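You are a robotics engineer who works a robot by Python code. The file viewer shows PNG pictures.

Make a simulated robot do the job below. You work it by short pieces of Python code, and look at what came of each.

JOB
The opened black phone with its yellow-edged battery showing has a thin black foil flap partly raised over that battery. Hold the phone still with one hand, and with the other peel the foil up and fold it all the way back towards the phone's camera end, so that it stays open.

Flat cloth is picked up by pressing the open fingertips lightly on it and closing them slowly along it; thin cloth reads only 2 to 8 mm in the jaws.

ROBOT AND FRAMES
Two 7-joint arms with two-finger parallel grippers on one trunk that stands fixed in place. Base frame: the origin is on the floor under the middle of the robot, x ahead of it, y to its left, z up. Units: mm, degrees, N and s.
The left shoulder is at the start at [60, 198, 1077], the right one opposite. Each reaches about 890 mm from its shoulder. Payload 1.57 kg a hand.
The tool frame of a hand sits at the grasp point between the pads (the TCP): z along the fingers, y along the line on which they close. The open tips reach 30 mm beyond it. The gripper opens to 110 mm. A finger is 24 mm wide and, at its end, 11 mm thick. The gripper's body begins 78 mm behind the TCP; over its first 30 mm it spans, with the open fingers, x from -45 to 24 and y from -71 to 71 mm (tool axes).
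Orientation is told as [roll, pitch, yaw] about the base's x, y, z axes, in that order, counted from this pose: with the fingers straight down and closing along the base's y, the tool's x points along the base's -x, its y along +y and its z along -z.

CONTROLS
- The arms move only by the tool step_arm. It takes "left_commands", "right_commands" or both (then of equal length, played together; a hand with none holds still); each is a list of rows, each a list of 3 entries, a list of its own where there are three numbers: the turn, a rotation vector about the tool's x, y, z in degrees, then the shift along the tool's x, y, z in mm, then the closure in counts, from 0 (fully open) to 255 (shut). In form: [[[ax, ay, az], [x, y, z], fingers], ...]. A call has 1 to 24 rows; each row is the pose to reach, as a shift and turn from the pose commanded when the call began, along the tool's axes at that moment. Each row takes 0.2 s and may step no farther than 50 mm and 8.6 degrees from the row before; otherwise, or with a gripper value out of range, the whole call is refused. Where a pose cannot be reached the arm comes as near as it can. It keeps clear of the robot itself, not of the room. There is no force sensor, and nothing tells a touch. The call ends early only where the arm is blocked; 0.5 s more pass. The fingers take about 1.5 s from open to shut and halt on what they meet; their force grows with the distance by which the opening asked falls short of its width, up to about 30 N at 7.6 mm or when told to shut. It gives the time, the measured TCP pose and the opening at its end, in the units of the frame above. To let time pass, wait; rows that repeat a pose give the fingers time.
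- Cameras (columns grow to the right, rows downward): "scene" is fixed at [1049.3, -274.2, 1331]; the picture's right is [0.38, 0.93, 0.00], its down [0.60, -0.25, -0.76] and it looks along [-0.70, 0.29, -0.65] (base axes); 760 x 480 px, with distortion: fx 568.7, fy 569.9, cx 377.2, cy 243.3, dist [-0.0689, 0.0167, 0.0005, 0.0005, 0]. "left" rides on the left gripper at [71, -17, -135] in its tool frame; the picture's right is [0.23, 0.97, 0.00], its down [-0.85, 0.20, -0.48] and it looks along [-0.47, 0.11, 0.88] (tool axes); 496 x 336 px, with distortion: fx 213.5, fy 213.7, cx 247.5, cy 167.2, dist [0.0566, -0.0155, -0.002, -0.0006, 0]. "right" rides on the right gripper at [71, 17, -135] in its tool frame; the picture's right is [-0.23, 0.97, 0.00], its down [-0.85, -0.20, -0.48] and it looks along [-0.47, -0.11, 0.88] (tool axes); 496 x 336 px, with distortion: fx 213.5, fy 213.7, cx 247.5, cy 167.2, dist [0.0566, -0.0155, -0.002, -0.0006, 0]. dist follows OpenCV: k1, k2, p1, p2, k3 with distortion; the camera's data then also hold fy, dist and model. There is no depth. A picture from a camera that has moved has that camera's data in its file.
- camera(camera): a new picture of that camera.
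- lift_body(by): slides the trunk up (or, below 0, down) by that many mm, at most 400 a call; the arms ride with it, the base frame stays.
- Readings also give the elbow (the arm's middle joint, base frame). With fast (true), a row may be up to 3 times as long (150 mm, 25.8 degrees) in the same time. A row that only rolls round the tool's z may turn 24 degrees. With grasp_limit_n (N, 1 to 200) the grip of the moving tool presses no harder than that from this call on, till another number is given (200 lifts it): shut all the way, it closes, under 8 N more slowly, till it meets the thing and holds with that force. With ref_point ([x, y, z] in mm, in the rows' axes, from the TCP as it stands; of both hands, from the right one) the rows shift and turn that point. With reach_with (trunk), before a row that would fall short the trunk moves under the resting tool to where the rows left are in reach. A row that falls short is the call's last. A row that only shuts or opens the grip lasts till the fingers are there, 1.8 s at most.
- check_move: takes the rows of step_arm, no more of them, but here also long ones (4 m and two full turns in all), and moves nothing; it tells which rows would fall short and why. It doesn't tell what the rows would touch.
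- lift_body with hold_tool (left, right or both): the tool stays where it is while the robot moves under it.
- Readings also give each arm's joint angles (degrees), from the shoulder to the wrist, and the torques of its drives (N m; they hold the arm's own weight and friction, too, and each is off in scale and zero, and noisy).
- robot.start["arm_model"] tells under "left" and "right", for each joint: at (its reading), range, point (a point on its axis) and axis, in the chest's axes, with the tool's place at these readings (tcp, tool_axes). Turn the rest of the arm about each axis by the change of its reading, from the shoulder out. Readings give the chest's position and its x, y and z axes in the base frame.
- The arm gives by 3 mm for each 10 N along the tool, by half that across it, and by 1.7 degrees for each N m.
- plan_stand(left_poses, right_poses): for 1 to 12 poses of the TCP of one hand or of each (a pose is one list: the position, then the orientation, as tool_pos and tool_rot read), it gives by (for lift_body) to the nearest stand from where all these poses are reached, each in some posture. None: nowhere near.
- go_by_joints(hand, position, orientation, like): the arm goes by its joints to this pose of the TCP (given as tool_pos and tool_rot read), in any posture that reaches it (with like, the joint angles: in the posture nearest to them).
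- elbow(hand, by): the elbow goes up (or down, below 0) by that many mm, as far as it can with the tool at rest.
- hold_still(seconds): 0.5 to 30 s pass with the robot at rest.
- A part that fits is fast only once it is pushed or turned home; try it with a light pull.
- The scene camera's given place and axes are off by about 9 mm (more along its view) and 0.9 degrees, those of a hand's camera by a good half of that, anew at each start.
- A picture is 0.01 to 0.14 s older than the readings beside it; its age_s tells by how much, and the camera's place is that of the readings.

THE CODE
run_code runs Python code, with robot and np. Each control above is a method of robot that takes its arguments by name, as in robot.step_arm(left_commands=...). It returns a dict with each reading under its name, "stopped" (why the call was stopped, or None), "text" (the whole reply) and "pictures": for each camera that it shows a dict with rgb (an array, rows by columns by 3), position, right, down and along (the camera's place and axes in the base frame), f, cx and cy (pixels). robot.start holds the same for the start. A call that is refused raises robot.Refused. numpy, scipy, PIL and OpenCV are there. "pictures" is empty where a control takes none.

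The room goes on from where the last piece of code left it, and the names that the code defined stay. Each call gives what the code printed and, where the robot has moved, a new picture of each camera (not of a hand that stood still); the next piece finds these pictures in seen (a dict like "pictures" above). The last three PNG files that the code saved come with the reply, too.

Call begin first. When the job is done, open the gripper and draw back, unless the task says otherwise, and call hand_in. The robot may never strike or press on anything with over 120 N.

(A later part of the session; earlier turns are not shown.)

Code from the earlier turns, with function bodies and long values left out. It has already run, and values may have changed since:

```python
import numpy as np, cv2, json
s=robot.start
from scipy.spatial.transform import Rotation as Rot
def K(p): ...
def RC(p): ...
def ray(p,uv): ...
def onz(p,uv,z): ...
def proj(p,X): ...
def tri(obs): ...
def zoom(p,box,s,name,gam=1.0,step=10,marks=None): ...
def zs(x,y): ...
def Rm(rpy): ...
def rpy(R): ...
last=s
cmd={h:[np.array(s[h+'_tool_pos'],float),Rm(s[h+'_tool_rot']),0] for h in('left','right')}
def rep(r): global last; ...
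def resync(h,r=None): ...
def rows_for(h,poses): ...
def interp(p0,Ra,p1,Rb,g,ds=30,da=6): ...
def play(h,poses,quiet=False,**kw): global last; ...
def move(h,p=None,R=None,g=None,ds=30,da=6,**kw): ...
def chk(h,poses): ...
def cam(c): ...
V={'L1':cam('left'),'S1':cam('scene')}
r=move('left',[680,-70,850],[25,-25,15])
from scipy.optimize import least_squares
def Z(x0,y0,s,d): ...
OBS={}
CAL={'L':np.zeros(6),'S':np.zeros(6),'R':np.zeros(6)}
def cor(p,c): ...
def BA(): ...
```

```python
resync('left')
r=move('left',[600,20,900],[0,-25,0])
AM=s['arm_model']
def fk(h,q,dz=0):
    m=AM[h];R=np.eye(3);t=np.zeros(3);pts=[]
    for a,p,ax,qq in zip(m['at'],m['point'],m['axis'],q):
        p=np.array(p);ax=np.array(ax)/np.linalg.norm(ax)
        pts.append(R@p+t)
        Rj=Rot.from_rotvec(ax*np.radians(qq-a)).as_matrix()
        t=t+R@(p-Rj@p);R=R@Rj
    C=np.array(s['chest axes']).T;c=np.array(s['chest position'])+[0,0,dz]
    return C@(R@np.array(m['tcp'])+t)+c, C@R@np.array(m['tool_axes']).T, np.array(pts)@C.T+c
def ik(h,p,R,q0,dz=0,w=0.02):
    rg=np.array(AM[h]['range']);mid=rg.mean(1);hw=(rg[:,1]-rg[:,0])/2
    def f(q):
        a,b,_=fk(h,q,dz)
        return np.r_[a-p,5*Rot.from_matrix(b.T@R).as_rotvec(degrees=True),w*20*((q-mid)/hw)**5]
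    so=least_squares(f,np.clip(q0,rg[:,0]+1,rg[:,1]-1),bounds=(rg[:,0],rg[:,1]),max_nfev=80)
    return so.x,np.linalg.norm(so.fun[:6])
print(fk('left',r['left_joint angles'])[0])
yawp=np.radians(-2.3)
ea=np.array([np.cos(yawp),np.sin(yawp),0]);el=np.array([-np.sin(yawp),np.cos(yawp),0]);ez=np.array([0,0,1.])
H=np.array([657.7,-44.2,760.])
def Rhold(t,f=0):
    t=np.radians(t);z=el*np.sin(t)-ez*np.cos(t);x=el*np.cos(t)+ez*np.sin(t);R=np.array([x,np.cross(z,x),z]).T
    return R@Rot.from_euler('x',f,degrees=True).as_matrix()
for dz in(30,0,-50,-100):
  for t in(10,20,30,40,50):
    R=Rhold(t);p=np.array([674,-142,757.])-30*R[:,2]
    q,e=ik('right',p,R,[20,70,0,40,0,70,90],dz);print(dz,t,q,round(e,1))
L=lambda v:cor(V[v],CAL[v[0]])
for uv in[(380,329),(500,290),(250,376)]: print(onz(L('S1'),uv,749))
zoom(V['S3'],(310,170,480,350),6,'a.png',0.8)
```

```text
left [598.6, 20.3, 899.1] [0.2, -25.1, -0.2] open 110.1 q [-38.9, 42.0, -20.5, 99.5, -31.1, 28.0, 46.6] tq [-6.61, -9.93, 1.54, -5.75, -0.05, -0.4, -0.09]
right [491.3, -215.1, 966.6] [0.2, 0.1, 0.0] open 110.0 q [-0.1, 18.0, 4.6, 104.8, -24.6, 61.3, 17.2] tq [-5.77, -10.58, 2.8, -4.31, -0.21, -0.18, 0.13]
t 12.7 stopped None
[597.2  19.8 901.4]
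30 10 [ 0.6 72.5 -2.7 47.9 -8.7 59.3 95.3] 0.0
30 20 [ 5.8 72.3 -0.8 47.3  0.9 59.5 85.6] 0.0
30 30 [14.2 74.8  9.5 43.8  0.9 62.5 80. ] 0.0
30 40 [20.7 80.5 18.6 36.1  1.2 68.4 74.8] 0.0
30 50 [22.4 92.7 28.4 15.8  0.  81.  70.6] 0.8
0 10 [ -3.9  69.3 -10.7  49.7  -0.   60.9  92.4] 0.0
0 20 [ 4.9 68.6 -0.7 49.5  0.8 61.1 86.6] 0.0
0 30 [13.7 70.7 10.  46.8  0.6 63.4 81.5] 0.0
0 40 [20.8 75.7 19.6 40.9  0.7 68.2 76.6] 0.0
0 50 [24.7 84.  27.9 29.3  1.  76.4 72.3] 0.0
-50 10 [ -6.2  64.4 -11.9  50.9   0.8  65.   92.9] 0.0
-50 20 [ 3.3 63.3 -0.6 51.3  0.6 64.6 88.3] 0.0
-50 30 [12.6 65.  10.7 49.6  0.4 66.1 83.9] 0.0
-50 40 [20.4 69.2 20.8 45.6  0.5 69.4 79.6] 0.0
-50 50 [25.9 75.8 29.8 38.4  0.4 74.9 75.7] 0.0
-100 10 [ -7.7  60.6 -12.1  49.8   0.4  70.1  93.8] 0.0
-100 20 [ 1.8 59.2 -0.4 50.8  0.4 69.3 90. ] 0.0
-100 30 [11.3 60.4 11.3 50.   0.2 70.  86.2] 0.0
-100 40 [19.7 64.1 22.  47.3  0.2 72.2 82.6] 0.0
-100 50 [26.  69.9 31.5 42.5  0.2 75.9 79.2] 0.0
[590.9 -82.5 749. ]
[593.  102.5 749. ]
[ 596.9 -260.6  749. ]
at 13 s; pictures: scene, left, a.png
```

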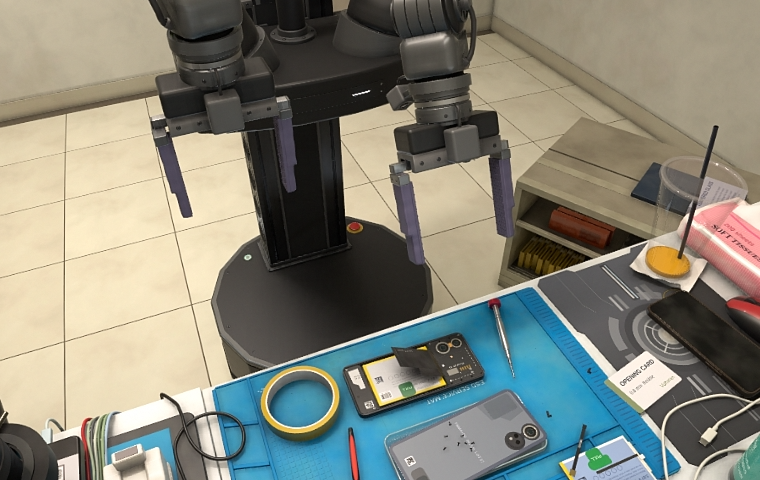

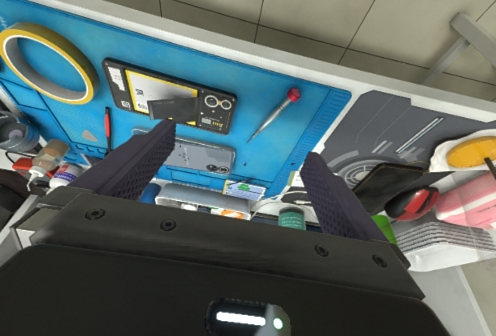

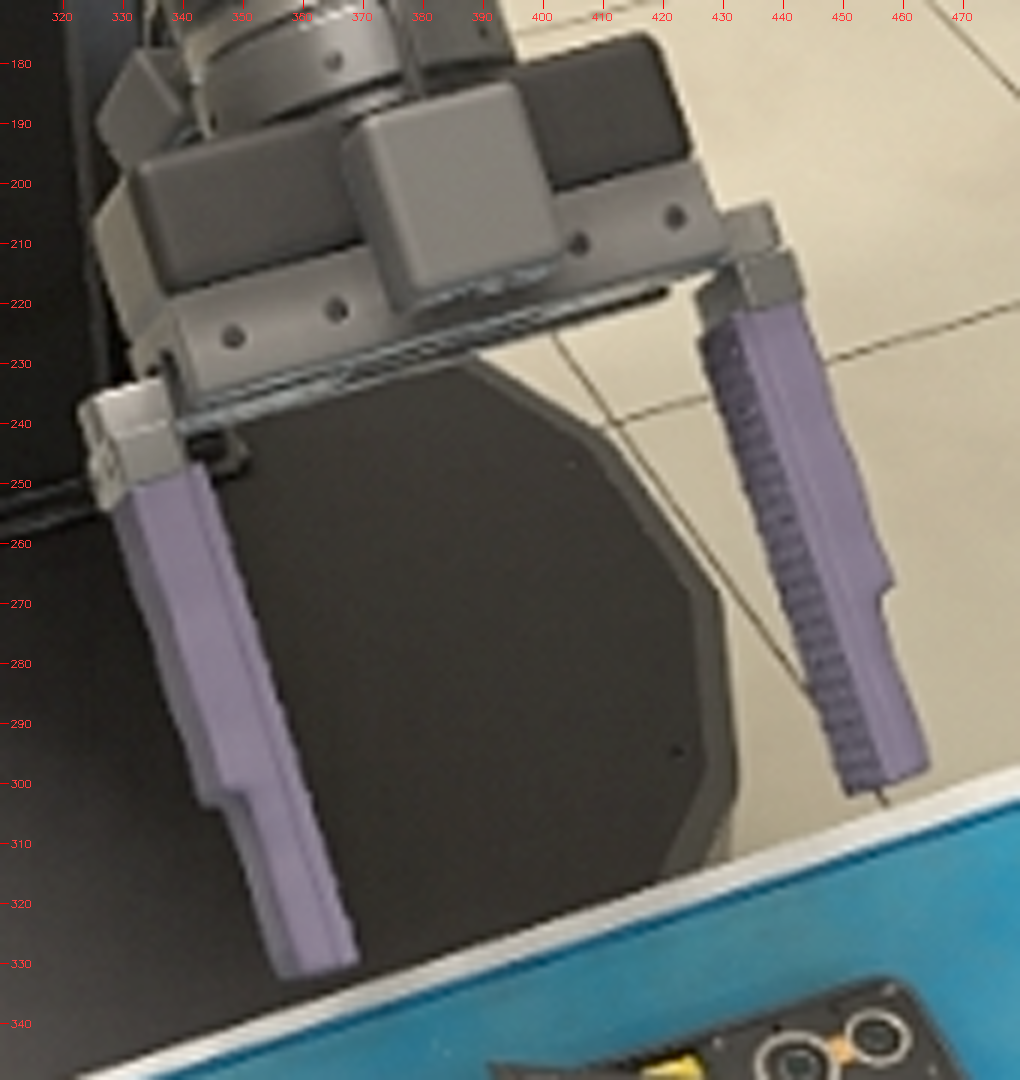

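```python
V['L6']=cam('left')
def un(th):
    t=np.radians(th);return -el*np.cos(t)+ez*np.sin(t), el*np.sin(t)+ez*np.cos(t)
def Rfoil(th,beta=0,sg=1):
    u,n=un(th);b=np.radians(beta);z=ea*np.cos(b)-u*np.sin(b);x=sg*(u*np.cos(b)+ea*np.sin(b))
    return np.array([x,np.cross(z,x),z]).T
def pfoil(th,r,a,beta=0,sg=1,off=0):
    u,n=un(th);R=Rfoil(th,beta,sg);return H+ea*a+u*r+n*off-30*R[:,2],R
for dz in(0,-100):
 for sg in(1,-1):
  for q0 in([-40,60,-20,90,0,-40,0],[0,70,60,90,120,50,0],[-70,70,-60,90,-120,50,0]):
    print('dz',dz,'sg',sg,q0);q=q0
    q,e=ik('left',*pfoil(95,50,18,0,sg),q,dz);qm=q
    for th in(32,95,160):
        q,e=ik('left',*pfoil(th,50,18,0,sg),qm,dz);print('  ',th,q,round(e,1),fk('left',q,dz)[2][3])
zoom(V['L6'],(150,0,350,120),6,'a.png',1)
```

```text
dz 0 sg 1 [-40, 60, -20, 90, 0, -40, 0]
   32 [ -86.8  118.   -64.5  101.    34.1  -27.8 -172. ] 80.3 [ 107.9 -103.3 1018.2]
   95 [ -66.9  104.   -45.8   94.4   56.4  -56.5 -156.1] 0.0 [ 199.1  -79.9 1073.1]
   160 [-55.6 102.6 -40.9  93.8  48.1 -66.5 -91.4] 0.0 [ 246.6  -50.4 1067.6]
dz 0 sg 1 [0, 70, 60, 90, 120, 50, 0]
   32 [  25.1  115.5   51.7   84.5  144.    78.  -130.6] 0.0 [315.5 228.  903.1]
   95 [ 35.5 112.5  53.1  94.4 141.6  75.1 -72.5] 0.0 [302.  278.9 900.3]
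   160 [ 40.9 110.6  48.4  93.8 138.2  72.4  -1.6] 0.0 [289.8 305.6 898.3]
dz 0 sg 1 [-70, 70, -60, 90, -120, 50, 0]
   32 [ -60.   101.9  -36.2   84.5 -123.    61.9  -53. ] 0.0 [ 226.6  -64.4 1074.5]
   95 [ -62.4   99.7  -41.6   94.4 -127.3   61.    20.1] 0.0 [ 220.1  -68.1 1090.1]
   160 [ -56.6  103.4  -41.8   93.8 -131.    65.6   89.5] 0.0 [ 242.2  -53.6 1064.6]
dz 0 sg -1 [-40, 60, -20, 90, 0, -40, 0]
   32 [-58.3 100.8 -34.5  84.5  55.4 -63.5 -54.1] 0.0 [ 233.7  -59.7 1078.3]
   95 [-60.6  98.2 -39.8  94.4  51.3 -62.8  18.6] 0.0 [ 228.1  -62.7 1095.8]
   160 [-48.2  97.  -34.2  93.8  41.7 -72.6  82.2] 0.0 [ 277.   -24.4 1086.6]
dz 0 sg -1 [0, 70, 60, 90, 120, 50, 0]
   32 [ 25.4 115.9  52.   84.5 143.6  77.8  49.1] 0.0 [314.3 228.2 901.4]
   95 [ 35.6 112.6  53.2  94.4 141.6  75.  107.4] 0.0 [301.8 278.9 899.9]
   160 [ 47.2 117.7  53.8  93.8 131.8  66.4 172. ] 0.0 [260.4 304.4 865.3]
dz 0 sg -1 [-70, 70, -60, 90, -120, 50, 0]
   32 [ -51.    96.5  -26.9   84.5 -131.8   69.6  120.6] 0.0 [ 263.3  -36.7 1091.4]
   95 [ -30.1   82.9  -10.    94.1 -153.2   81.   172. ] 7.1 [ 331.7   57.2 1131. ]
   160 [  16.1   83.7   44.9   98.  -164.    77.2  172. ] 138.4 [ 364.4  257.9 1063.9]
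dz -100 sg 1 [-40, 60, -20, 90, 0, -40, 0]
   32 [ -92.6  118.   -71.1  104.6   34.6  -21.9 -172. ] 39.0 [  82.4 -107.2  923.3]
   95 [ -79.2   98.2  -56.7  106.3   51.3  -44.8 -147. ] 0.0 [ 146.5  -97.7 1017.2]
   160 [-66.3  91.7 -48.2 107.5  44.1 -59.4 -86.1] 0.0 [ 208.6  -67.9 1038.7]
dz -100 sg 1 [0, 70, 60, 90, 120, 50, 0]
   32 [  28.5  112.8   62.7   98.   148.1   78.9 -146.3] 0.0 [319.8 249.5 814.9]
   95 [ 37.7 111.   64.8 106.3 148.3  75.7 -88.4] 0.0 [303.8 292.5 809.7]
   160 [ 44.5 108.1  59.7 107.5 145.4  72.2 -17.8] 0.0 [287.  327.  809.3]
dz -100 sg 1 [-70, 70, -60, 90, -120, 50, 0]
   32 [ -71.3   91.3  -44.5   98.  -123.9   52.9  -48.6] 0.0 [ 183.1  -79.6 1043.3]
   95 [ -72.8   89.6  -49.9  106.3 -131.3   52.4   24.5] 0.0 [ 177.7  -78.7 1055.5]
   160 [ -62.8   88.   -44.8  107.5 -137.9   62.6   90. ] 0.0 [ 224.2  -54.6 1053.4]
dz -100 sg -1 [-40, 60, -20, 90, 0, -40, 0]
   32 [-68.6  88.8 -41.5  98.   54.3 -55.8 -51. ] 0.0 [ 195.4  -71.2 1053.1]
   95 [-64.9  81.5 -41.6 106.3  44.8 -60.1  15.8] 0.0 [ 212.9  -49.1 1087.2]
   160 [-48.5  76.8 -30.9 107.5  33.8 -73.   75.7] 0.0 [ 277.9    6.9 1089.2]
dz -100 sg -1 [0, 70, 60, 90, 120, 50, 0]
   32 [ 29.2 114.   63.5  98.  147.1  78.2  32.5] 0.0 [316.2 248.9 809.1]
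   95 [ 37.7 111.   64.9 106.3 148.3  75.7  91.5] 0.0 [303.7 292.3 809.5]
   160 [ 46.8 111.8  61.7 107.5 143.3  69.9 158.8] 0.0 [275.2 323.7 792.1]
dz -100 sg -1 [-70, 70, -60, 90, -120, 50, 0]
   32 [ -60.7   82.8  -33.    98.  -131.    62.9  122.4] 0.0 [ 229.   -44.  1074.3]
   95 [ -37.2   67.3  -13.   106.3 -150.1   77.3  172. ] 0.0 [ 302.5   63.9 1117.5]
   160 [  20.    74.8   51.6  109.  -164.    80.3  172. ] 103.0 [ 355.   290.2 1006.2]
at 13 s; pictures: a.png
```

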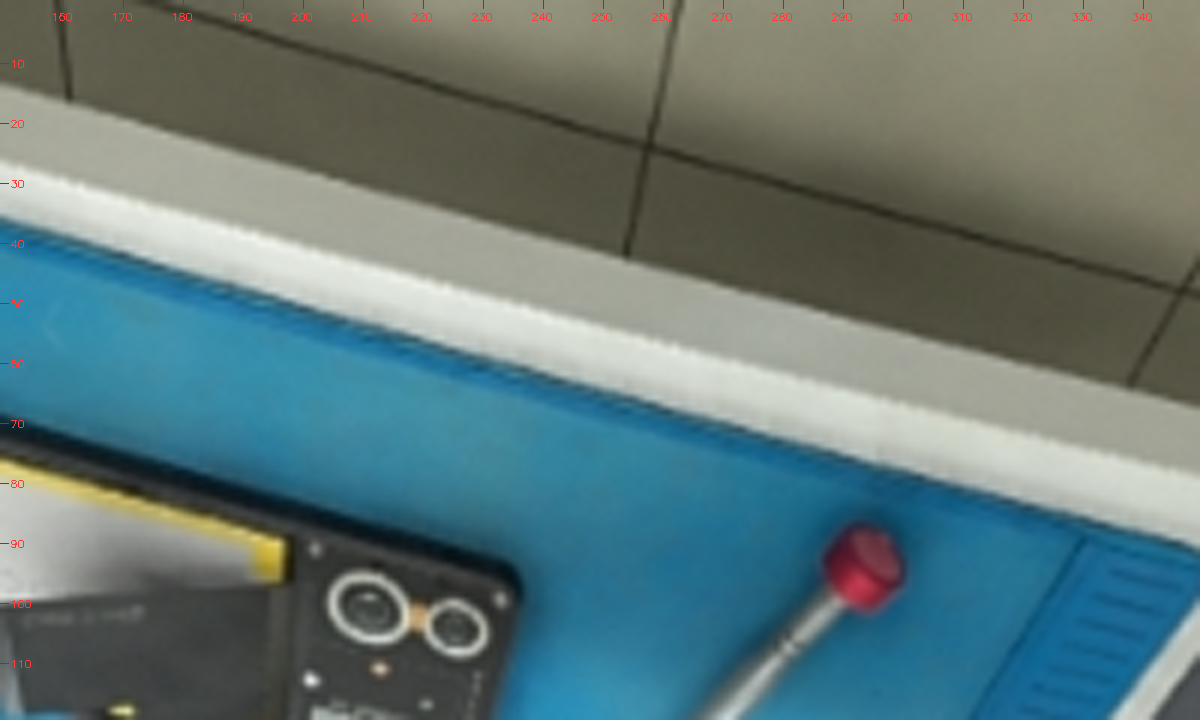

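```python
print('edge',[onz(L('L6'),uv,749) for uv in[(250,52.5),(160,28),(340,75.5)]])
z2=Z(150,60,6,dict(a=(430,90),b=(700,178),c=(70,200),d=(400,470),e=(700,545),f=(960,430),cov=(180,548),cov2=(600,620)))
for k,uv in z2.items(): print(k,onz(L('L2'),uv,760 if k[:3]!='cov' else 758))
def play(h,poses,quiet=False,**kw):
    global last
    for i in range(0,len(poses),24):
        ch=poses[i:i+24]
        r=robot.step_arm(**{h+'_commands':rows_for(h,ch)},**kw);last=r
        cmd[h]=[np.array(ch[-1][0],float),ch[-1][1],ch[-1][2]]
        if r['stopped'] or 'out of reach' in r['text'] or 'short by' in r['text'] or 'block' in r['text']:
            print(r['text']);resync(h,r);raise RuntimeError('stopped')
    if not quiet: rep(r)
    return r
move('left',[520,120,930],[0,-25,0],quiet=True)
r=robot.lift_body(by=-100,hold_tool='both');print(r['text']);last=r
resync('left');resync('right')
Rh=Rhold(20)
tipH=np.array([674.6,-138,756.6]);pH=tipH-30*Rh[:,2]
move('right',pH+[-40,-20,130],Rh,56,quiet=True)
r=move('right',pH+[0,0,60],Rh,56)
V['R1']=cam('right');V['S6']=cam('scene')
zoom(V['R1'],(150,20,350,180),6,'a.png',0.7)
```

```text
edge [array([591.5,  10.6, 749. ]), array([592.2, -86.3, 749. ]), array([591.1, 117.9, 749. ])]
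a [637.1 -99.  760. ]
b [640. -54. 760.]
c [ 670.6 -156.2  760. ]
d [711.4 -95.  760. ]
e [713.8 -32.4 760. ]
f [674.5   6.7 760. ]
cov [ 746.  -138.6  758. ]
cov2 [741.6 -47.2 758. ]
t: 16.3
left_tool_pos: [521.0, 121.4, 930.0]
left_tool_rot: [0.2, -24.8, -0.1]
left_opening: 110.1
left_joint angles: [-43.4, 9.9, -24.7, 115.6, -33.8, 42.0, 37.9]
left_joint torques: [-4.79, -4.46, 3.53, -5.88, -0.17, -0.56, -0.03]
left_elbow: [132.6, 256.1, 1273.9]
right_tool_pos: [490.7, -214.0, 966.4]
right_tool_rot: [0.1, 0.1, 0.0]
right_opening: 110.0
right_joint angles: [-2.6, 13.0, 6.9, 94.6, -21.9, 76.8, 15.3]
right_joint torques: [-4.87, -9.86, 2.68, -4.72, -0.06, -0.28, 0.1]
right_elbow: [166.6, -288.5, 1254.9]
trunk travel left (down, up): [-425.0, 165.0]
chest position: [0.8, -0.3, 976.8]
chest axes: [[1.0, 0.0, -0.0014], [0.0, 1.0, 0.0002], [0.0014, -0.0002, 1.0]]
left [519.0, 122.6, 929.0] [0.3, -24.8, -0.1] open 110.1 q [-43.4, 9.8, -24.7, 115.8, -33.9, 41.9, 38.1] tq [-4.7, -4.85, 3.64, -6.09, -0.09, -0.48, -0.08]
right [672.9, -149.1, 846.3] [0.0, 19.9, -92.3] open 86.2 q [-3.6, 55.4, -8.0, 48.0, 6.7, 76.1, 89.7] tq [-8.45, -18.2, 1.68, -5.29, 0.4, -0.25, 0.06]
t 21.6 stopped None
at 22 s; pictures: scene, right, left, a.png
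```

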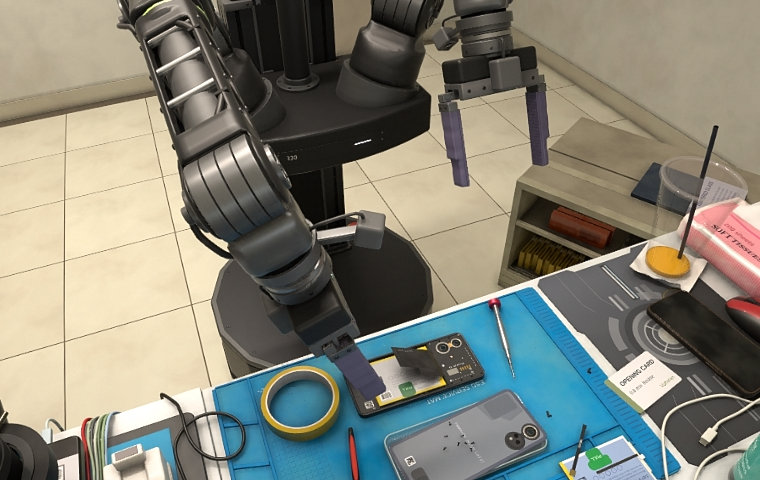

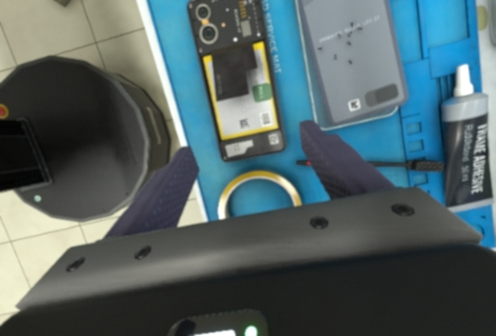

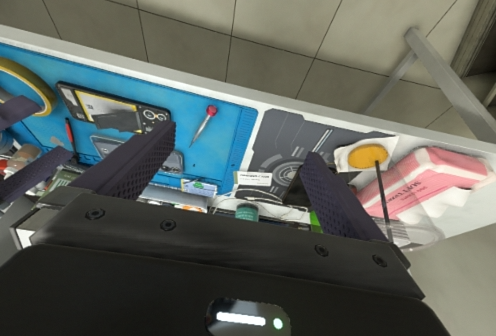

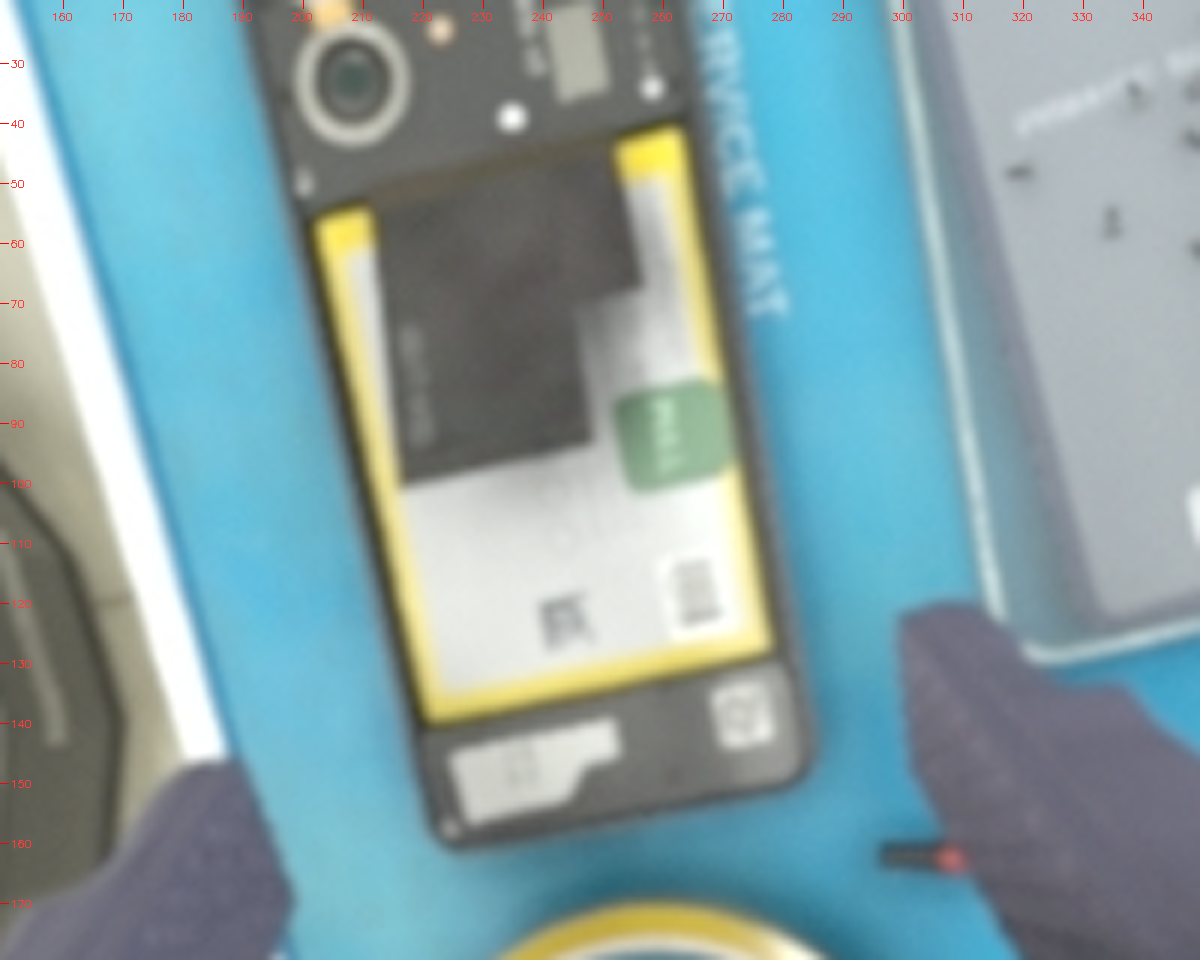

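```python
OBS['R1']=Z(150,20,6,dict(b1=(426,726),b2=(774,655),b3=(682,126),b4=(315,218),l1=(353,80),wd=(512,117),sf=(652,88),od=(440,29),sb=(451,827),ta=(402,489),tb=(592,443),ni=(575,305),no=(644,288),ha=(372,206),hb=(614,143),sn=(304,183)))
r=move('right',pH+[0,0,25],Rh,56,ds=15)
print('cmd',cmd['right'][0])
V['R2']=cam('right');V['S7']=cam('scene');V['L7']=cam('left')
def tips(h,r=None):
    r=r or last
    p=np.array(r[h+'_tool_pos']);R=Rm(r[h+'_tool_rot']);o=r[h+'_opening']/2
    return np.array([p+R@[x,sy*(o+t),30] for x in(-12,12) for sy in(-1,1) for t in(0,11)])
zoom(V['R2'],(150,20,350,190),6,'a.png',0.7,marks=proj(L('R2'),tips('right')))
zoom(V['L7'],(150,100,350,200),6,'b.png',0.6,marks=proj(L('L7'),tips('left')))
zoom(V['S7'],(320,330,440,430),9,'c.png',0.7,marks=proj(L('S7'),tips('right')))
```

```text
left [519.3, 122.6, 928.8] [0.3, -24.8, -0.1] open 110.1 q [-43.4, 9.8, -24.7, 115.7, -33.9, 41.9, 38.1] tq [-5.05, -4.99, 3.6, -6.15, -0.13, -0.5, -0.05]
right [673.4, -150.4, 811.5] [0.0, 19.9, -92.3] open 86.2 q [-2.5, 57.1, -7.9, 50.4, 6.9, 71.9, 88.2] tq [-7.78, -18.55, 1.62, -5.51, 0.34, -0.22, 0.07]
t 22.7 stopped None
cmd [ 674.2 -148.3  809.8]
at 23 s; pictures: scene, right, a.png, b.png, c.png
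```

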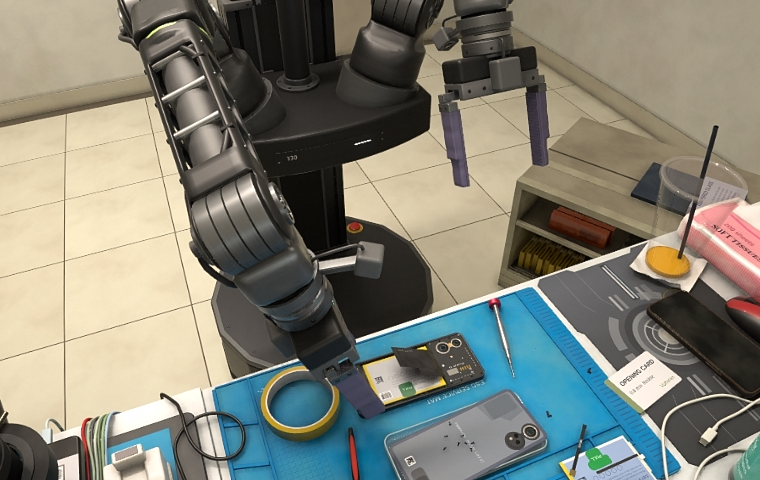

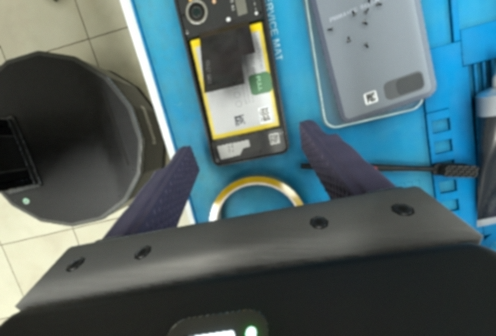

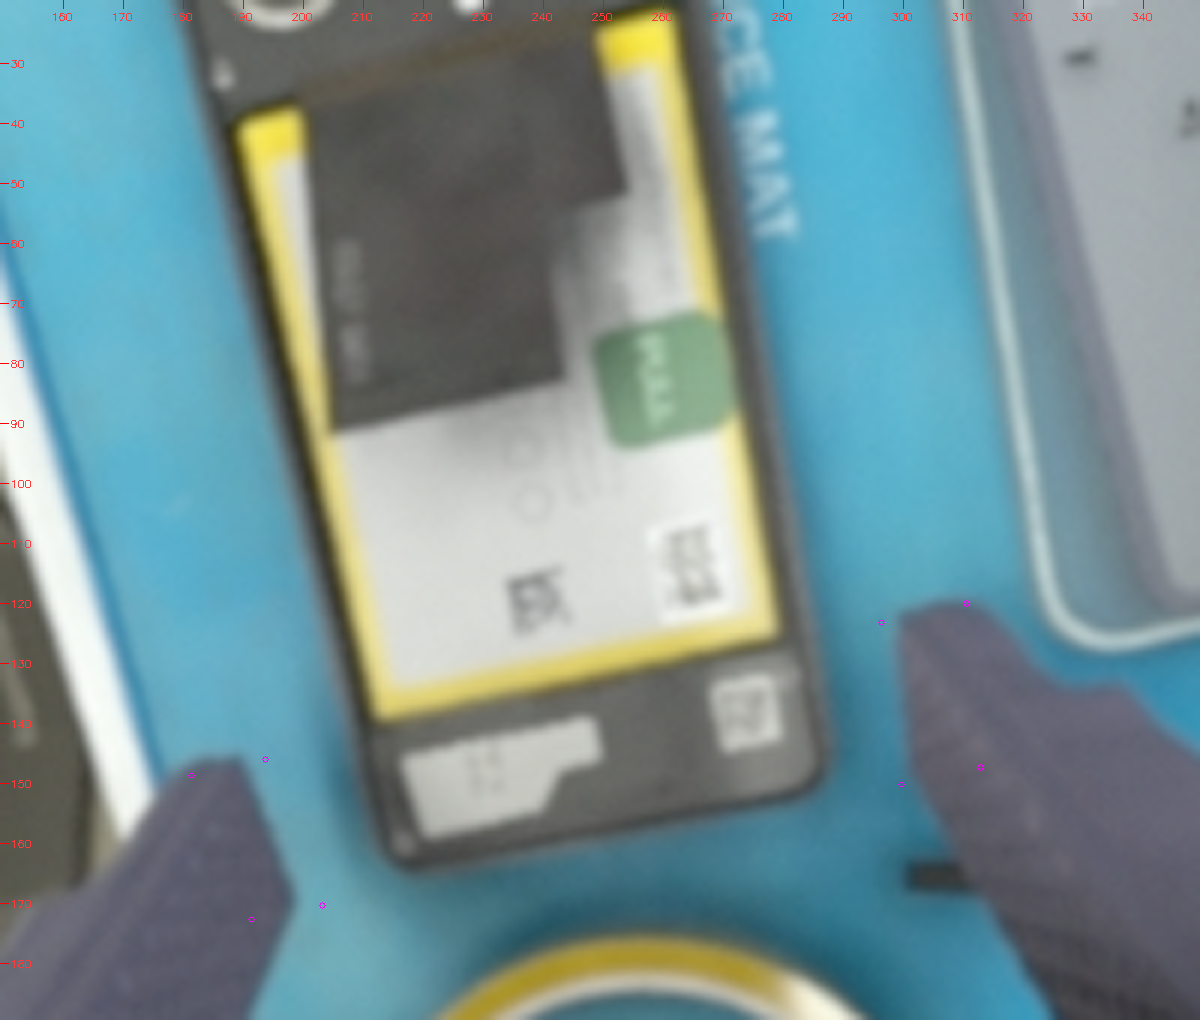

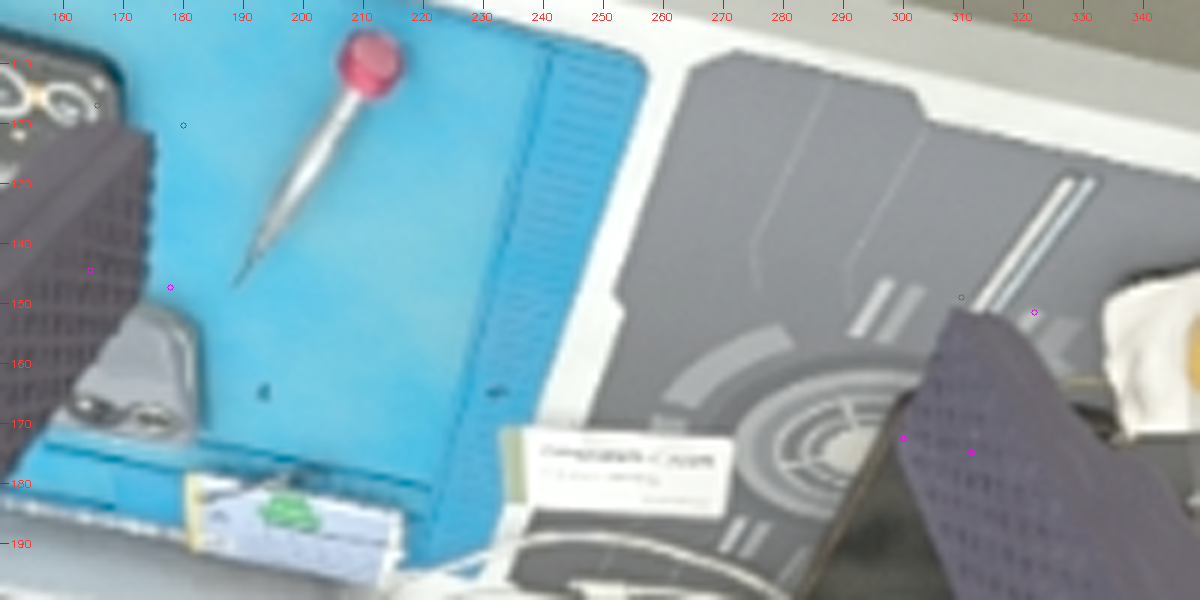

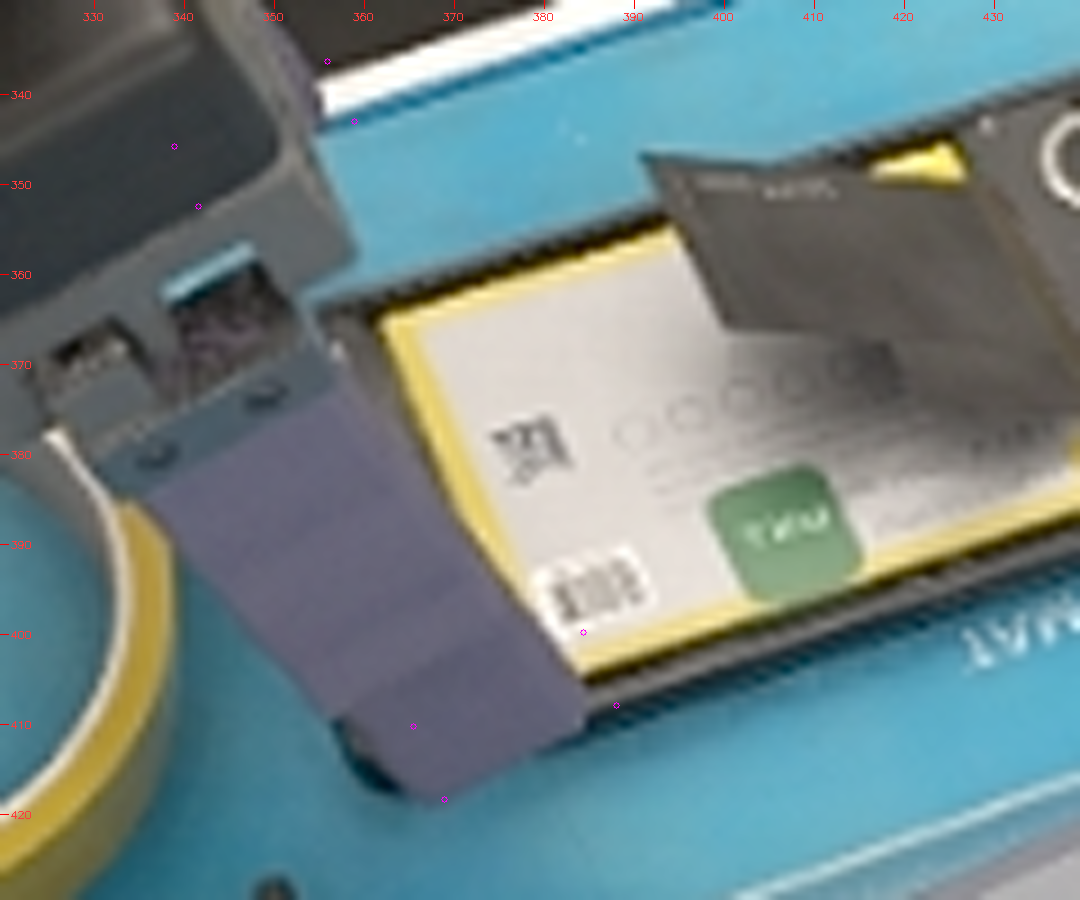

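```python
OBS['R2']=Z(150,20,6,dict(b1=(376,724),b2=(781,633),b3=(673,4),b4=(236,121),sb=(403,843),ta=(332,436),tb=(566,379),ni=(548,214),no=(629,192),ha=(302,105),hb=(594,29),sn=(224,76)))
# fingertip observations: view, tool pose, opening, [(x sign, y sign, outer?, uv)]
def zz(x0,y0,s,X,Y): return (x0+X/s-.5,y0+Y/s-.5)
lp=(np.array(last['left_tool_pos']),Rm(last['left_tool_rot']),110.1);rp=(np.array(last['right_tool_pos']),Rm(last['right_tool_rot']),86.2)
FT=[('L7',lp,[(1,-1,0,zz(150,100,6,154,133)),(-1,-1,0,zz(150,100,6,146,290)),(1,1,0,zz(150,100,6,953,309)),(-1,1,0,zz(150,100,6,897,438))]),
    ('R2',rp,[(1,-1,0,zz(150,20,6,244,756)),(-1,-1,0,zz(150,20,6,297,900)),(1,1,0,zz(150,20,6,898,614)),(-1,1,0,zz(150,20,6,912,772))]),
    ('S7',rp,[(-1,1,1,zz(320,330,9,415,810)),(1,1,1,zz(320,330,9,589,724))]),
    ('S3',(np.array([629.8,-65.4,851.9]),Rm([-.1,-50.2,0]),110.1),[(-1,-1,0,zz(310,170,6,360,963)),(-1,1,1,zz(310,170,6,931,768)),(1,1,0,zz(310,170,6,845,796))])]
def BA(show=True):
    names=sorted({k for o in OBS.values() for k in o if sum(k in oo for oo in OBS.values())>1})
    X0=np.array([tri([(V[v],o[n]) for v,o in OBS.items() if n in o])[0] for n in names])
    vs=list(OBS);N=21+6*len(vs)
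    def ft(x):
        C={'L':x[:6],'S':x[6:12],'R':x[12:18]};d,w,zt=x[18:21];res=[]
        for v,(p,R,o),ls in FT:
            X=[p+R@[sx*(12+w),sy*(o/2+d+(11-d)*t),30+zt] for sx,sy,t,_ in ls]
            res.append(((proj(cor(V[v],C[v[0]]),X)-np.array([l[3] for l in ls]))/(.6 if v[0]!='S' else 1)).ravel())
        return res
    def f(x):
        C={'L':x[:6],'S':x[6:12],'R':x[12:18]};E=x[21:N].reshape(-1,6);X=x[N:].reshape(-1,3);res=[]
        for i,(v,o) in enumerate(OBS.items()):
            p=cor(cor(V[v],C[v[0]]),E[i]);ks=[k for k in o if k in names]
            res.append(((proj(p,X[[names.index(k) for k in ks]])-np.array([o[k] for k in ks]))/0.4).ravel())
        res+=ft(x)+[x[:6]/[3,3,3,.4,.4,.4],x[6:12]/[6,6,6,.6,.6,.6],x[12:18]/[3,3,3,.4,.4,.4],x[18:21]/[1.5,.7,.7],(E/[.6,.6,.6,.1,.1,.1]).ravel()]
        return np.concatenate(res)
    so=least_squares(f,np.r_[np.zeros(N),X0.ravel()],loss='soft_l1')
    x=so.x;CAL.update(L=x[:6],S=x[6:12],R=x[12:18])
    cov=np.linalg.inv(so.jac.T@so.jac);sd=np.sqrt(np.diag(cov))[N:].reshape(-1,3)
    print('rms',np.sqrt(np.mean(so.fun**2)),CAL,'finger',x[18:21],ft(x))
    print(dict(zip(vs,x[21:N].reshape(-1,6)[:,:3])))
    PT=dict(zip(names,x[N:].reshape(-1,3)))
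    for n,e in zip(names,sd): print(n,PT[n],e)
    return PT
PT=BA()
for uv in[(350,720),(822,720),(600,836),(290,480),(770,400)]: print(onz(L('R2'),zz(150,20,6,*uv),PT['b1'][2]))
print('red',onz(L('R2'),zz(150,20,6,905,875),754),'cover',onz(L('R2'),zz(150,20,6,1030,560),757))
```

```text
rms 0.6275988084055815 {'L': array([ 6.5, -1.9, -2.7, -0.5, -0.2,  0.1]), 'S': array([ 4. , -1.1,  3.3, -0.3,  0.1,  1.1]), 'R': array([ 0.2,  0.8,  7.1,  0.1,  0.2, -0.3])} finger [ 0.8 -0.7 -0.4] [array([ 0.7,  0.1,  0.3, -0.9, -0.3, -0.6,  0.2,  0.6]), array([-0.6, -0. ,  0.1, -0.1, -0.3, -0.1,  0.8,  0.5]), array([ 1.4, -0.1,  0.2, -0.5]), array([-0.5, -0.2,  0.1,  0.4, -0.1,  0.2])]
{'L1': array([0.1, 0.3, 0.5]), 'L2': array([-0. ,  0.2, -0.3]), 'L3': array([0.1, 0.1, 0.1]), 'L4': array([-0.4, -1.1, -0.5]), 'L5': array([-0.2,  0.3, -0.2]), 'S1': array([-0.1,  0.1, -0. ]), 'R1': array([ 0. , -0.4, -0. ]), 'R2': array([0.1, 0.2, 0.4])}
b1 [ 642.9 -127.4  760.4] [0.5 0.5 0.9]
b2 [ 705.6 -130.1  760.1] [0.5 0.5 0.9]
b3 [709.8 -44.6 759.3] [0.6 0.5 0.9]
b4 [646.7 -41.8 759.4] [0.5 0.5 0.8]
ha [657.  -42.4 760.1] [0.6 0.5 1. ]
hb [698.9 -44.7 761. ] [0.6 0.5 1. ]
l1 [658.9 -23.6 759.9] [0.5 0.5 0.9]
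l2 [658.7  -4.5 759.8] [0.6 0.6 0.9]
ms [789.2  46.2 751.5] [0.9 0.9 1.2]
ni [686.4 -71.5 777.5] [0.5 0.4 0.8]
no [697.6 -71.4 776.7] [0.5 0.5 0.9]
od [675.1 -20.1 759.4] [0.5 0.5 0.9]
sb [ 641.9 -146.7  760.3] [0.5 0.6 0.9]
sc [648.4   3.9 760.3] [0.6 0.6 0.9]
sf [706.5 -37.9 759.4] [0.6 0.5 0.9]
sn [646.7 -36.  760.2] [0.5 0.5 0.8]
ta [654.6 -93.3 791.3] [0.5 0.4 0.7]
tb [684.7 -94.4 791. ] [0.5 0.4 0.8]
wd [683.2 -35.8 759.4] [0.5 0.5 0.9]
[ 638.8 -125.9  760.4]
[ 708.7 -143.6  760.4]
[ 671.9 -152.5  760.4]
[640.  -89.7 760.4]
[711.3 -97.3 760.4]
red [ 716.5 -170.7  754. ] cover [ 743.2 -128.6  757. ]
at 23 s; pictures: none, as the robot has not moved
```

```python
def meas(h): return np.array(last[h+'_tool_pos']),Rm(last[h+'_tool_rot'])
def goto(h,p,R=None,g=None,ds=15,n=1,tol=0.6,**kw):
    # move, keeping the present offset between command and reading, then trim it
    p=np.array(p,float)
    r=move(h,p+cmd[h][0]-meas(h)[0],R,g,ds=ds,quiet=True,**kw)
    for i in range(n):
        e=p-meas(h)[0]
        if np.linalg.norm(e)<tol or np.linalg.norm(e)>4: break
        r=move(h,cmd[h][0]+e,quiet=True)
    print(h,'want',p,'is',meas(h)[0],r[h+'_tool_rot'],'cmd',cmd[h][0],'open',r[h+'_opening'],'q',r[h+'_joint angles'],'tq',r[h+'_joint torques'])
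    return r
H=np.array([657.0,-42.0,760.])
tipH=np.array([674.0,-136,756.6]);pH=tipH-30*Rh[:,2]
r=goto('right',pH+[0,0,10])
r=goto('right',pH+[0,0,3],ds=5)
r=goto('right',pH+[0,0,0.5],ds=3,n=0)
V['R3']=cam('right');V['S8']=cam('scene');V['L8']=cam('left')
zoom(V['R3'],(150,20,350,190),6,'a.png',0.7,marks=proj(L('R3'),tips('right')))
zoom(V['L8'],(0,60,160,180),7,'b.png',0.6,marks=proj(L('L8'),tips('right')))
zoom(V['S8'],(320,350,440,450),9,'c.png',0.7,marks=proj(L('S8'),tips('right')))
```

```text
right want [ 673.6 -146.3  794.8] is [ 673.8 -145.9  794.5] [0.0, 19.9, -92.3] cmd [ 673.9 -145.   793.5] open 86.2 q [-2.4, 58.2, -7.9, 51.4, 7.1, 69.8, 88.0] tq [-7.69, -18.4, 1.6, -5.18, 0.37, -0.21, 0.03]
right want [ 673.6 -146.3  787.8] is [ 673.6 -146.7  787.7] [0.0, 19.9, -92.3] cmd [ 674.1 -144.8  788.4] open 86.2 q [-2.2, 58.5, -7.9, 51.9, 7.1, 69.1, 87.7] tq [-8.56, -18.44, 1.61, -5.63, 0.35, -0.12, 0.11]
right want [ 673.6 -146.3  785.3] is [ 674.8 -145.2  786.4] [-0.1, 20.0, -92.2] cmd [ 674.1 -144.3  785.9] open 86.2 q [-2.3, 58.8, -7.9, 51.7, 7.1, 69.0, 87.8] tq [-7.8, -18.42, 1.37, -4.98, 0.35, -0.25, 0.08]
at 26 s; pictures: scene, right, a.png, b.png, c.png
```

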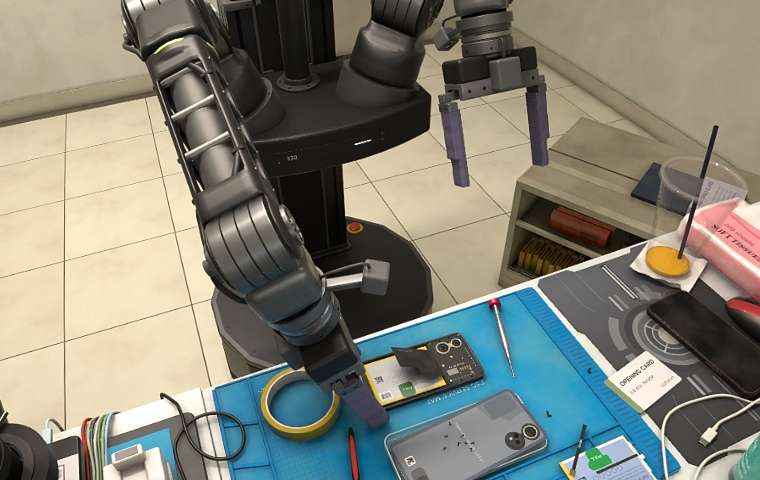

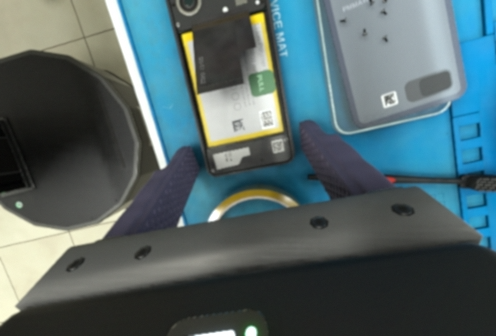

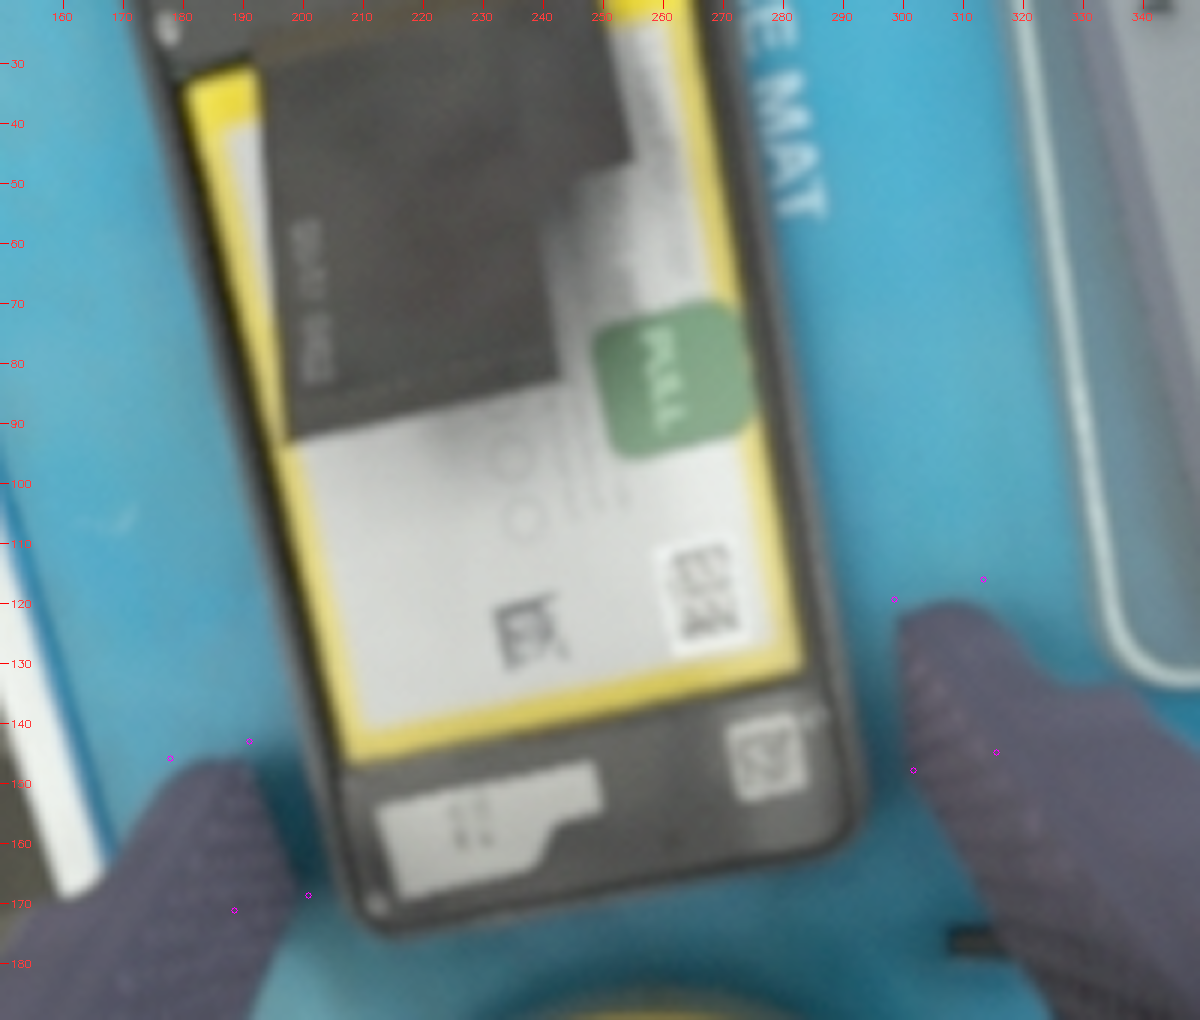

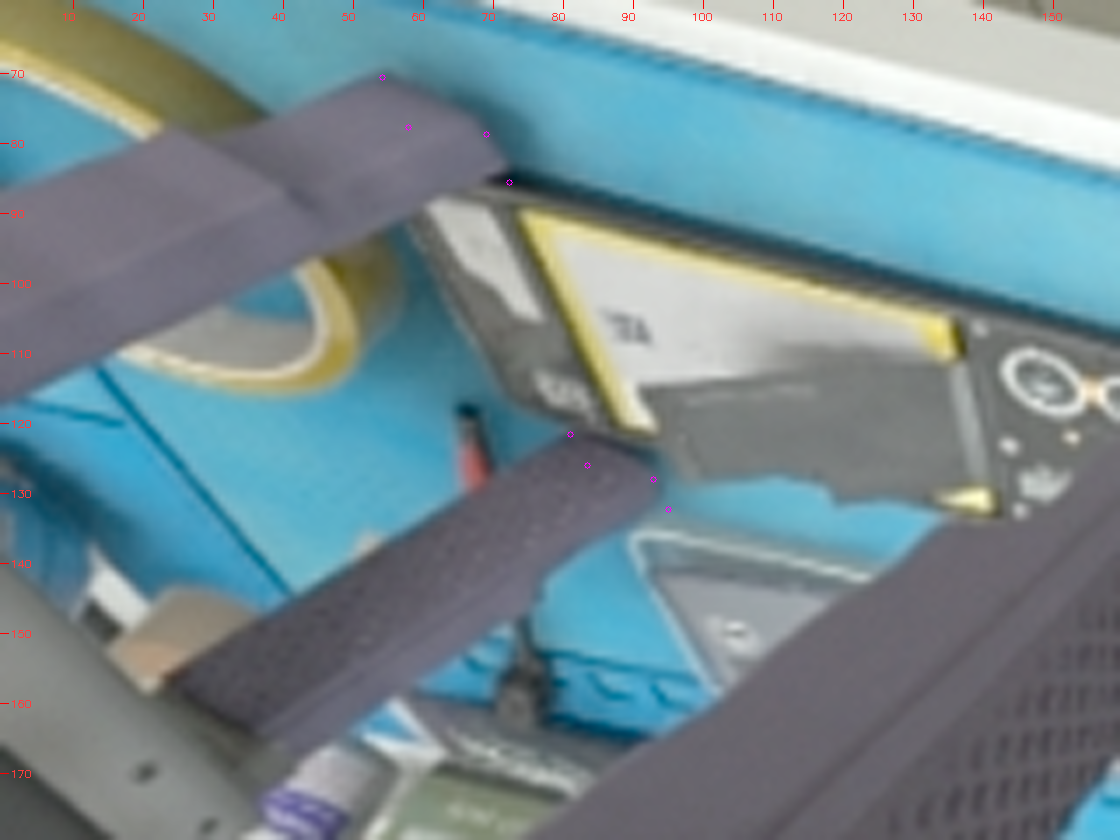

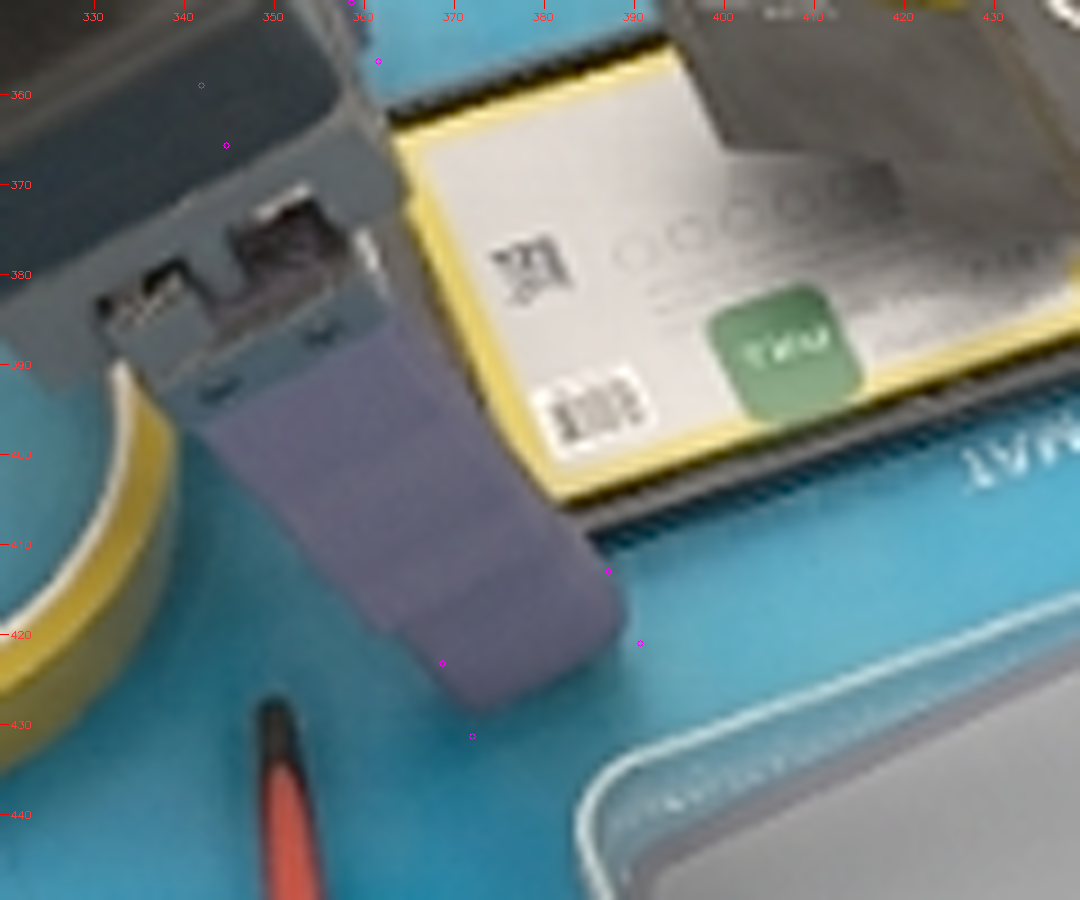

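```python
move('right',cmd['right'][0]+[0,0,-1.2],quiet=True)
r=move('right',g=255,grasp_limit_n=7)
r=robot.hold_still(seconds=1.0);rep(r)
r=move('right',g=255,grasp_limit_n=14)
V['R4']=cam('right');V['S9']=cam('scene');V['L9']=cam('left')
zoom(V['R4'],(150,0,350,190),6,'a.png',0.7,marks=proj(L('R4'),list(PT.values())))
zoom(V['S9'],(330,320,500,440),7,'c.png',0.7,marks=proj(L('S9'),list(PT.values())))
```

```text
left [519.4, 122.6, 928.7] [0.3, -24.8, -0.1] open 110.1 q [-43.4, 9.8, -24.7, 115.7, -33.9, 41.9, 38.0] tq [-4.96, -4.92, 3.63, -6.17, -0.13, -0.48, -0.06]
right [674.2, -146.4, 786.5] [-0.1, 19.9, -92.4] open 72.9 q [-2.3, 59.1, -8.0, 51.3, 7.1, 69.2, 87.9] tq [-8.2, -18.0, 1.75, -5.49, 0.53, -0.17, 0.12]
t 27.7 stopped None
left [519.3, 122.6, 928.8] [0.3, -24.8, -0.1] open 110.1 q [-43.4, 9.8, -24.7, 115.7, -33.9, 41.9, 38.1] tq [-5.02, -4.82, 3.66, -6.21, -0.14, -0.49, -0.05]
right [674.1, -146.4, 786.6] [-0.1, 19.9, -92.4] open 72.9 q [-2.3, 59.1, -8.0, 51.3, 7.1, 69.2, 87.9] tq [-8.57, -18.53, 1.91, -5.33, 0.59, -0.15, 0.08]
t 28.7 stopped None
left [519.3, 122.6, 928.8] [0.3, -24.8, -0.1] open 110.1 q [-43.4, 9.8, -24.7, 115.7, -33.9, 41.9, 38.0] tq [-4.99, -4.75, 3.66, -6.12, -0.13, -0.49, -0.05]
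right [674.2, -146.3, 786.5] [-0.1, 19.9, -92.4] open 72.9 q [-2.3, 59.1, -8.0, 51.2, 7.0, 69.2, 87.9] tq [-8.5, -17.91, 2.28, -5.58, 0.61, -0.18, 0.08]
t 29.3 stopped None
at 29 s; pictures: scene, right, a.png, c.png
```

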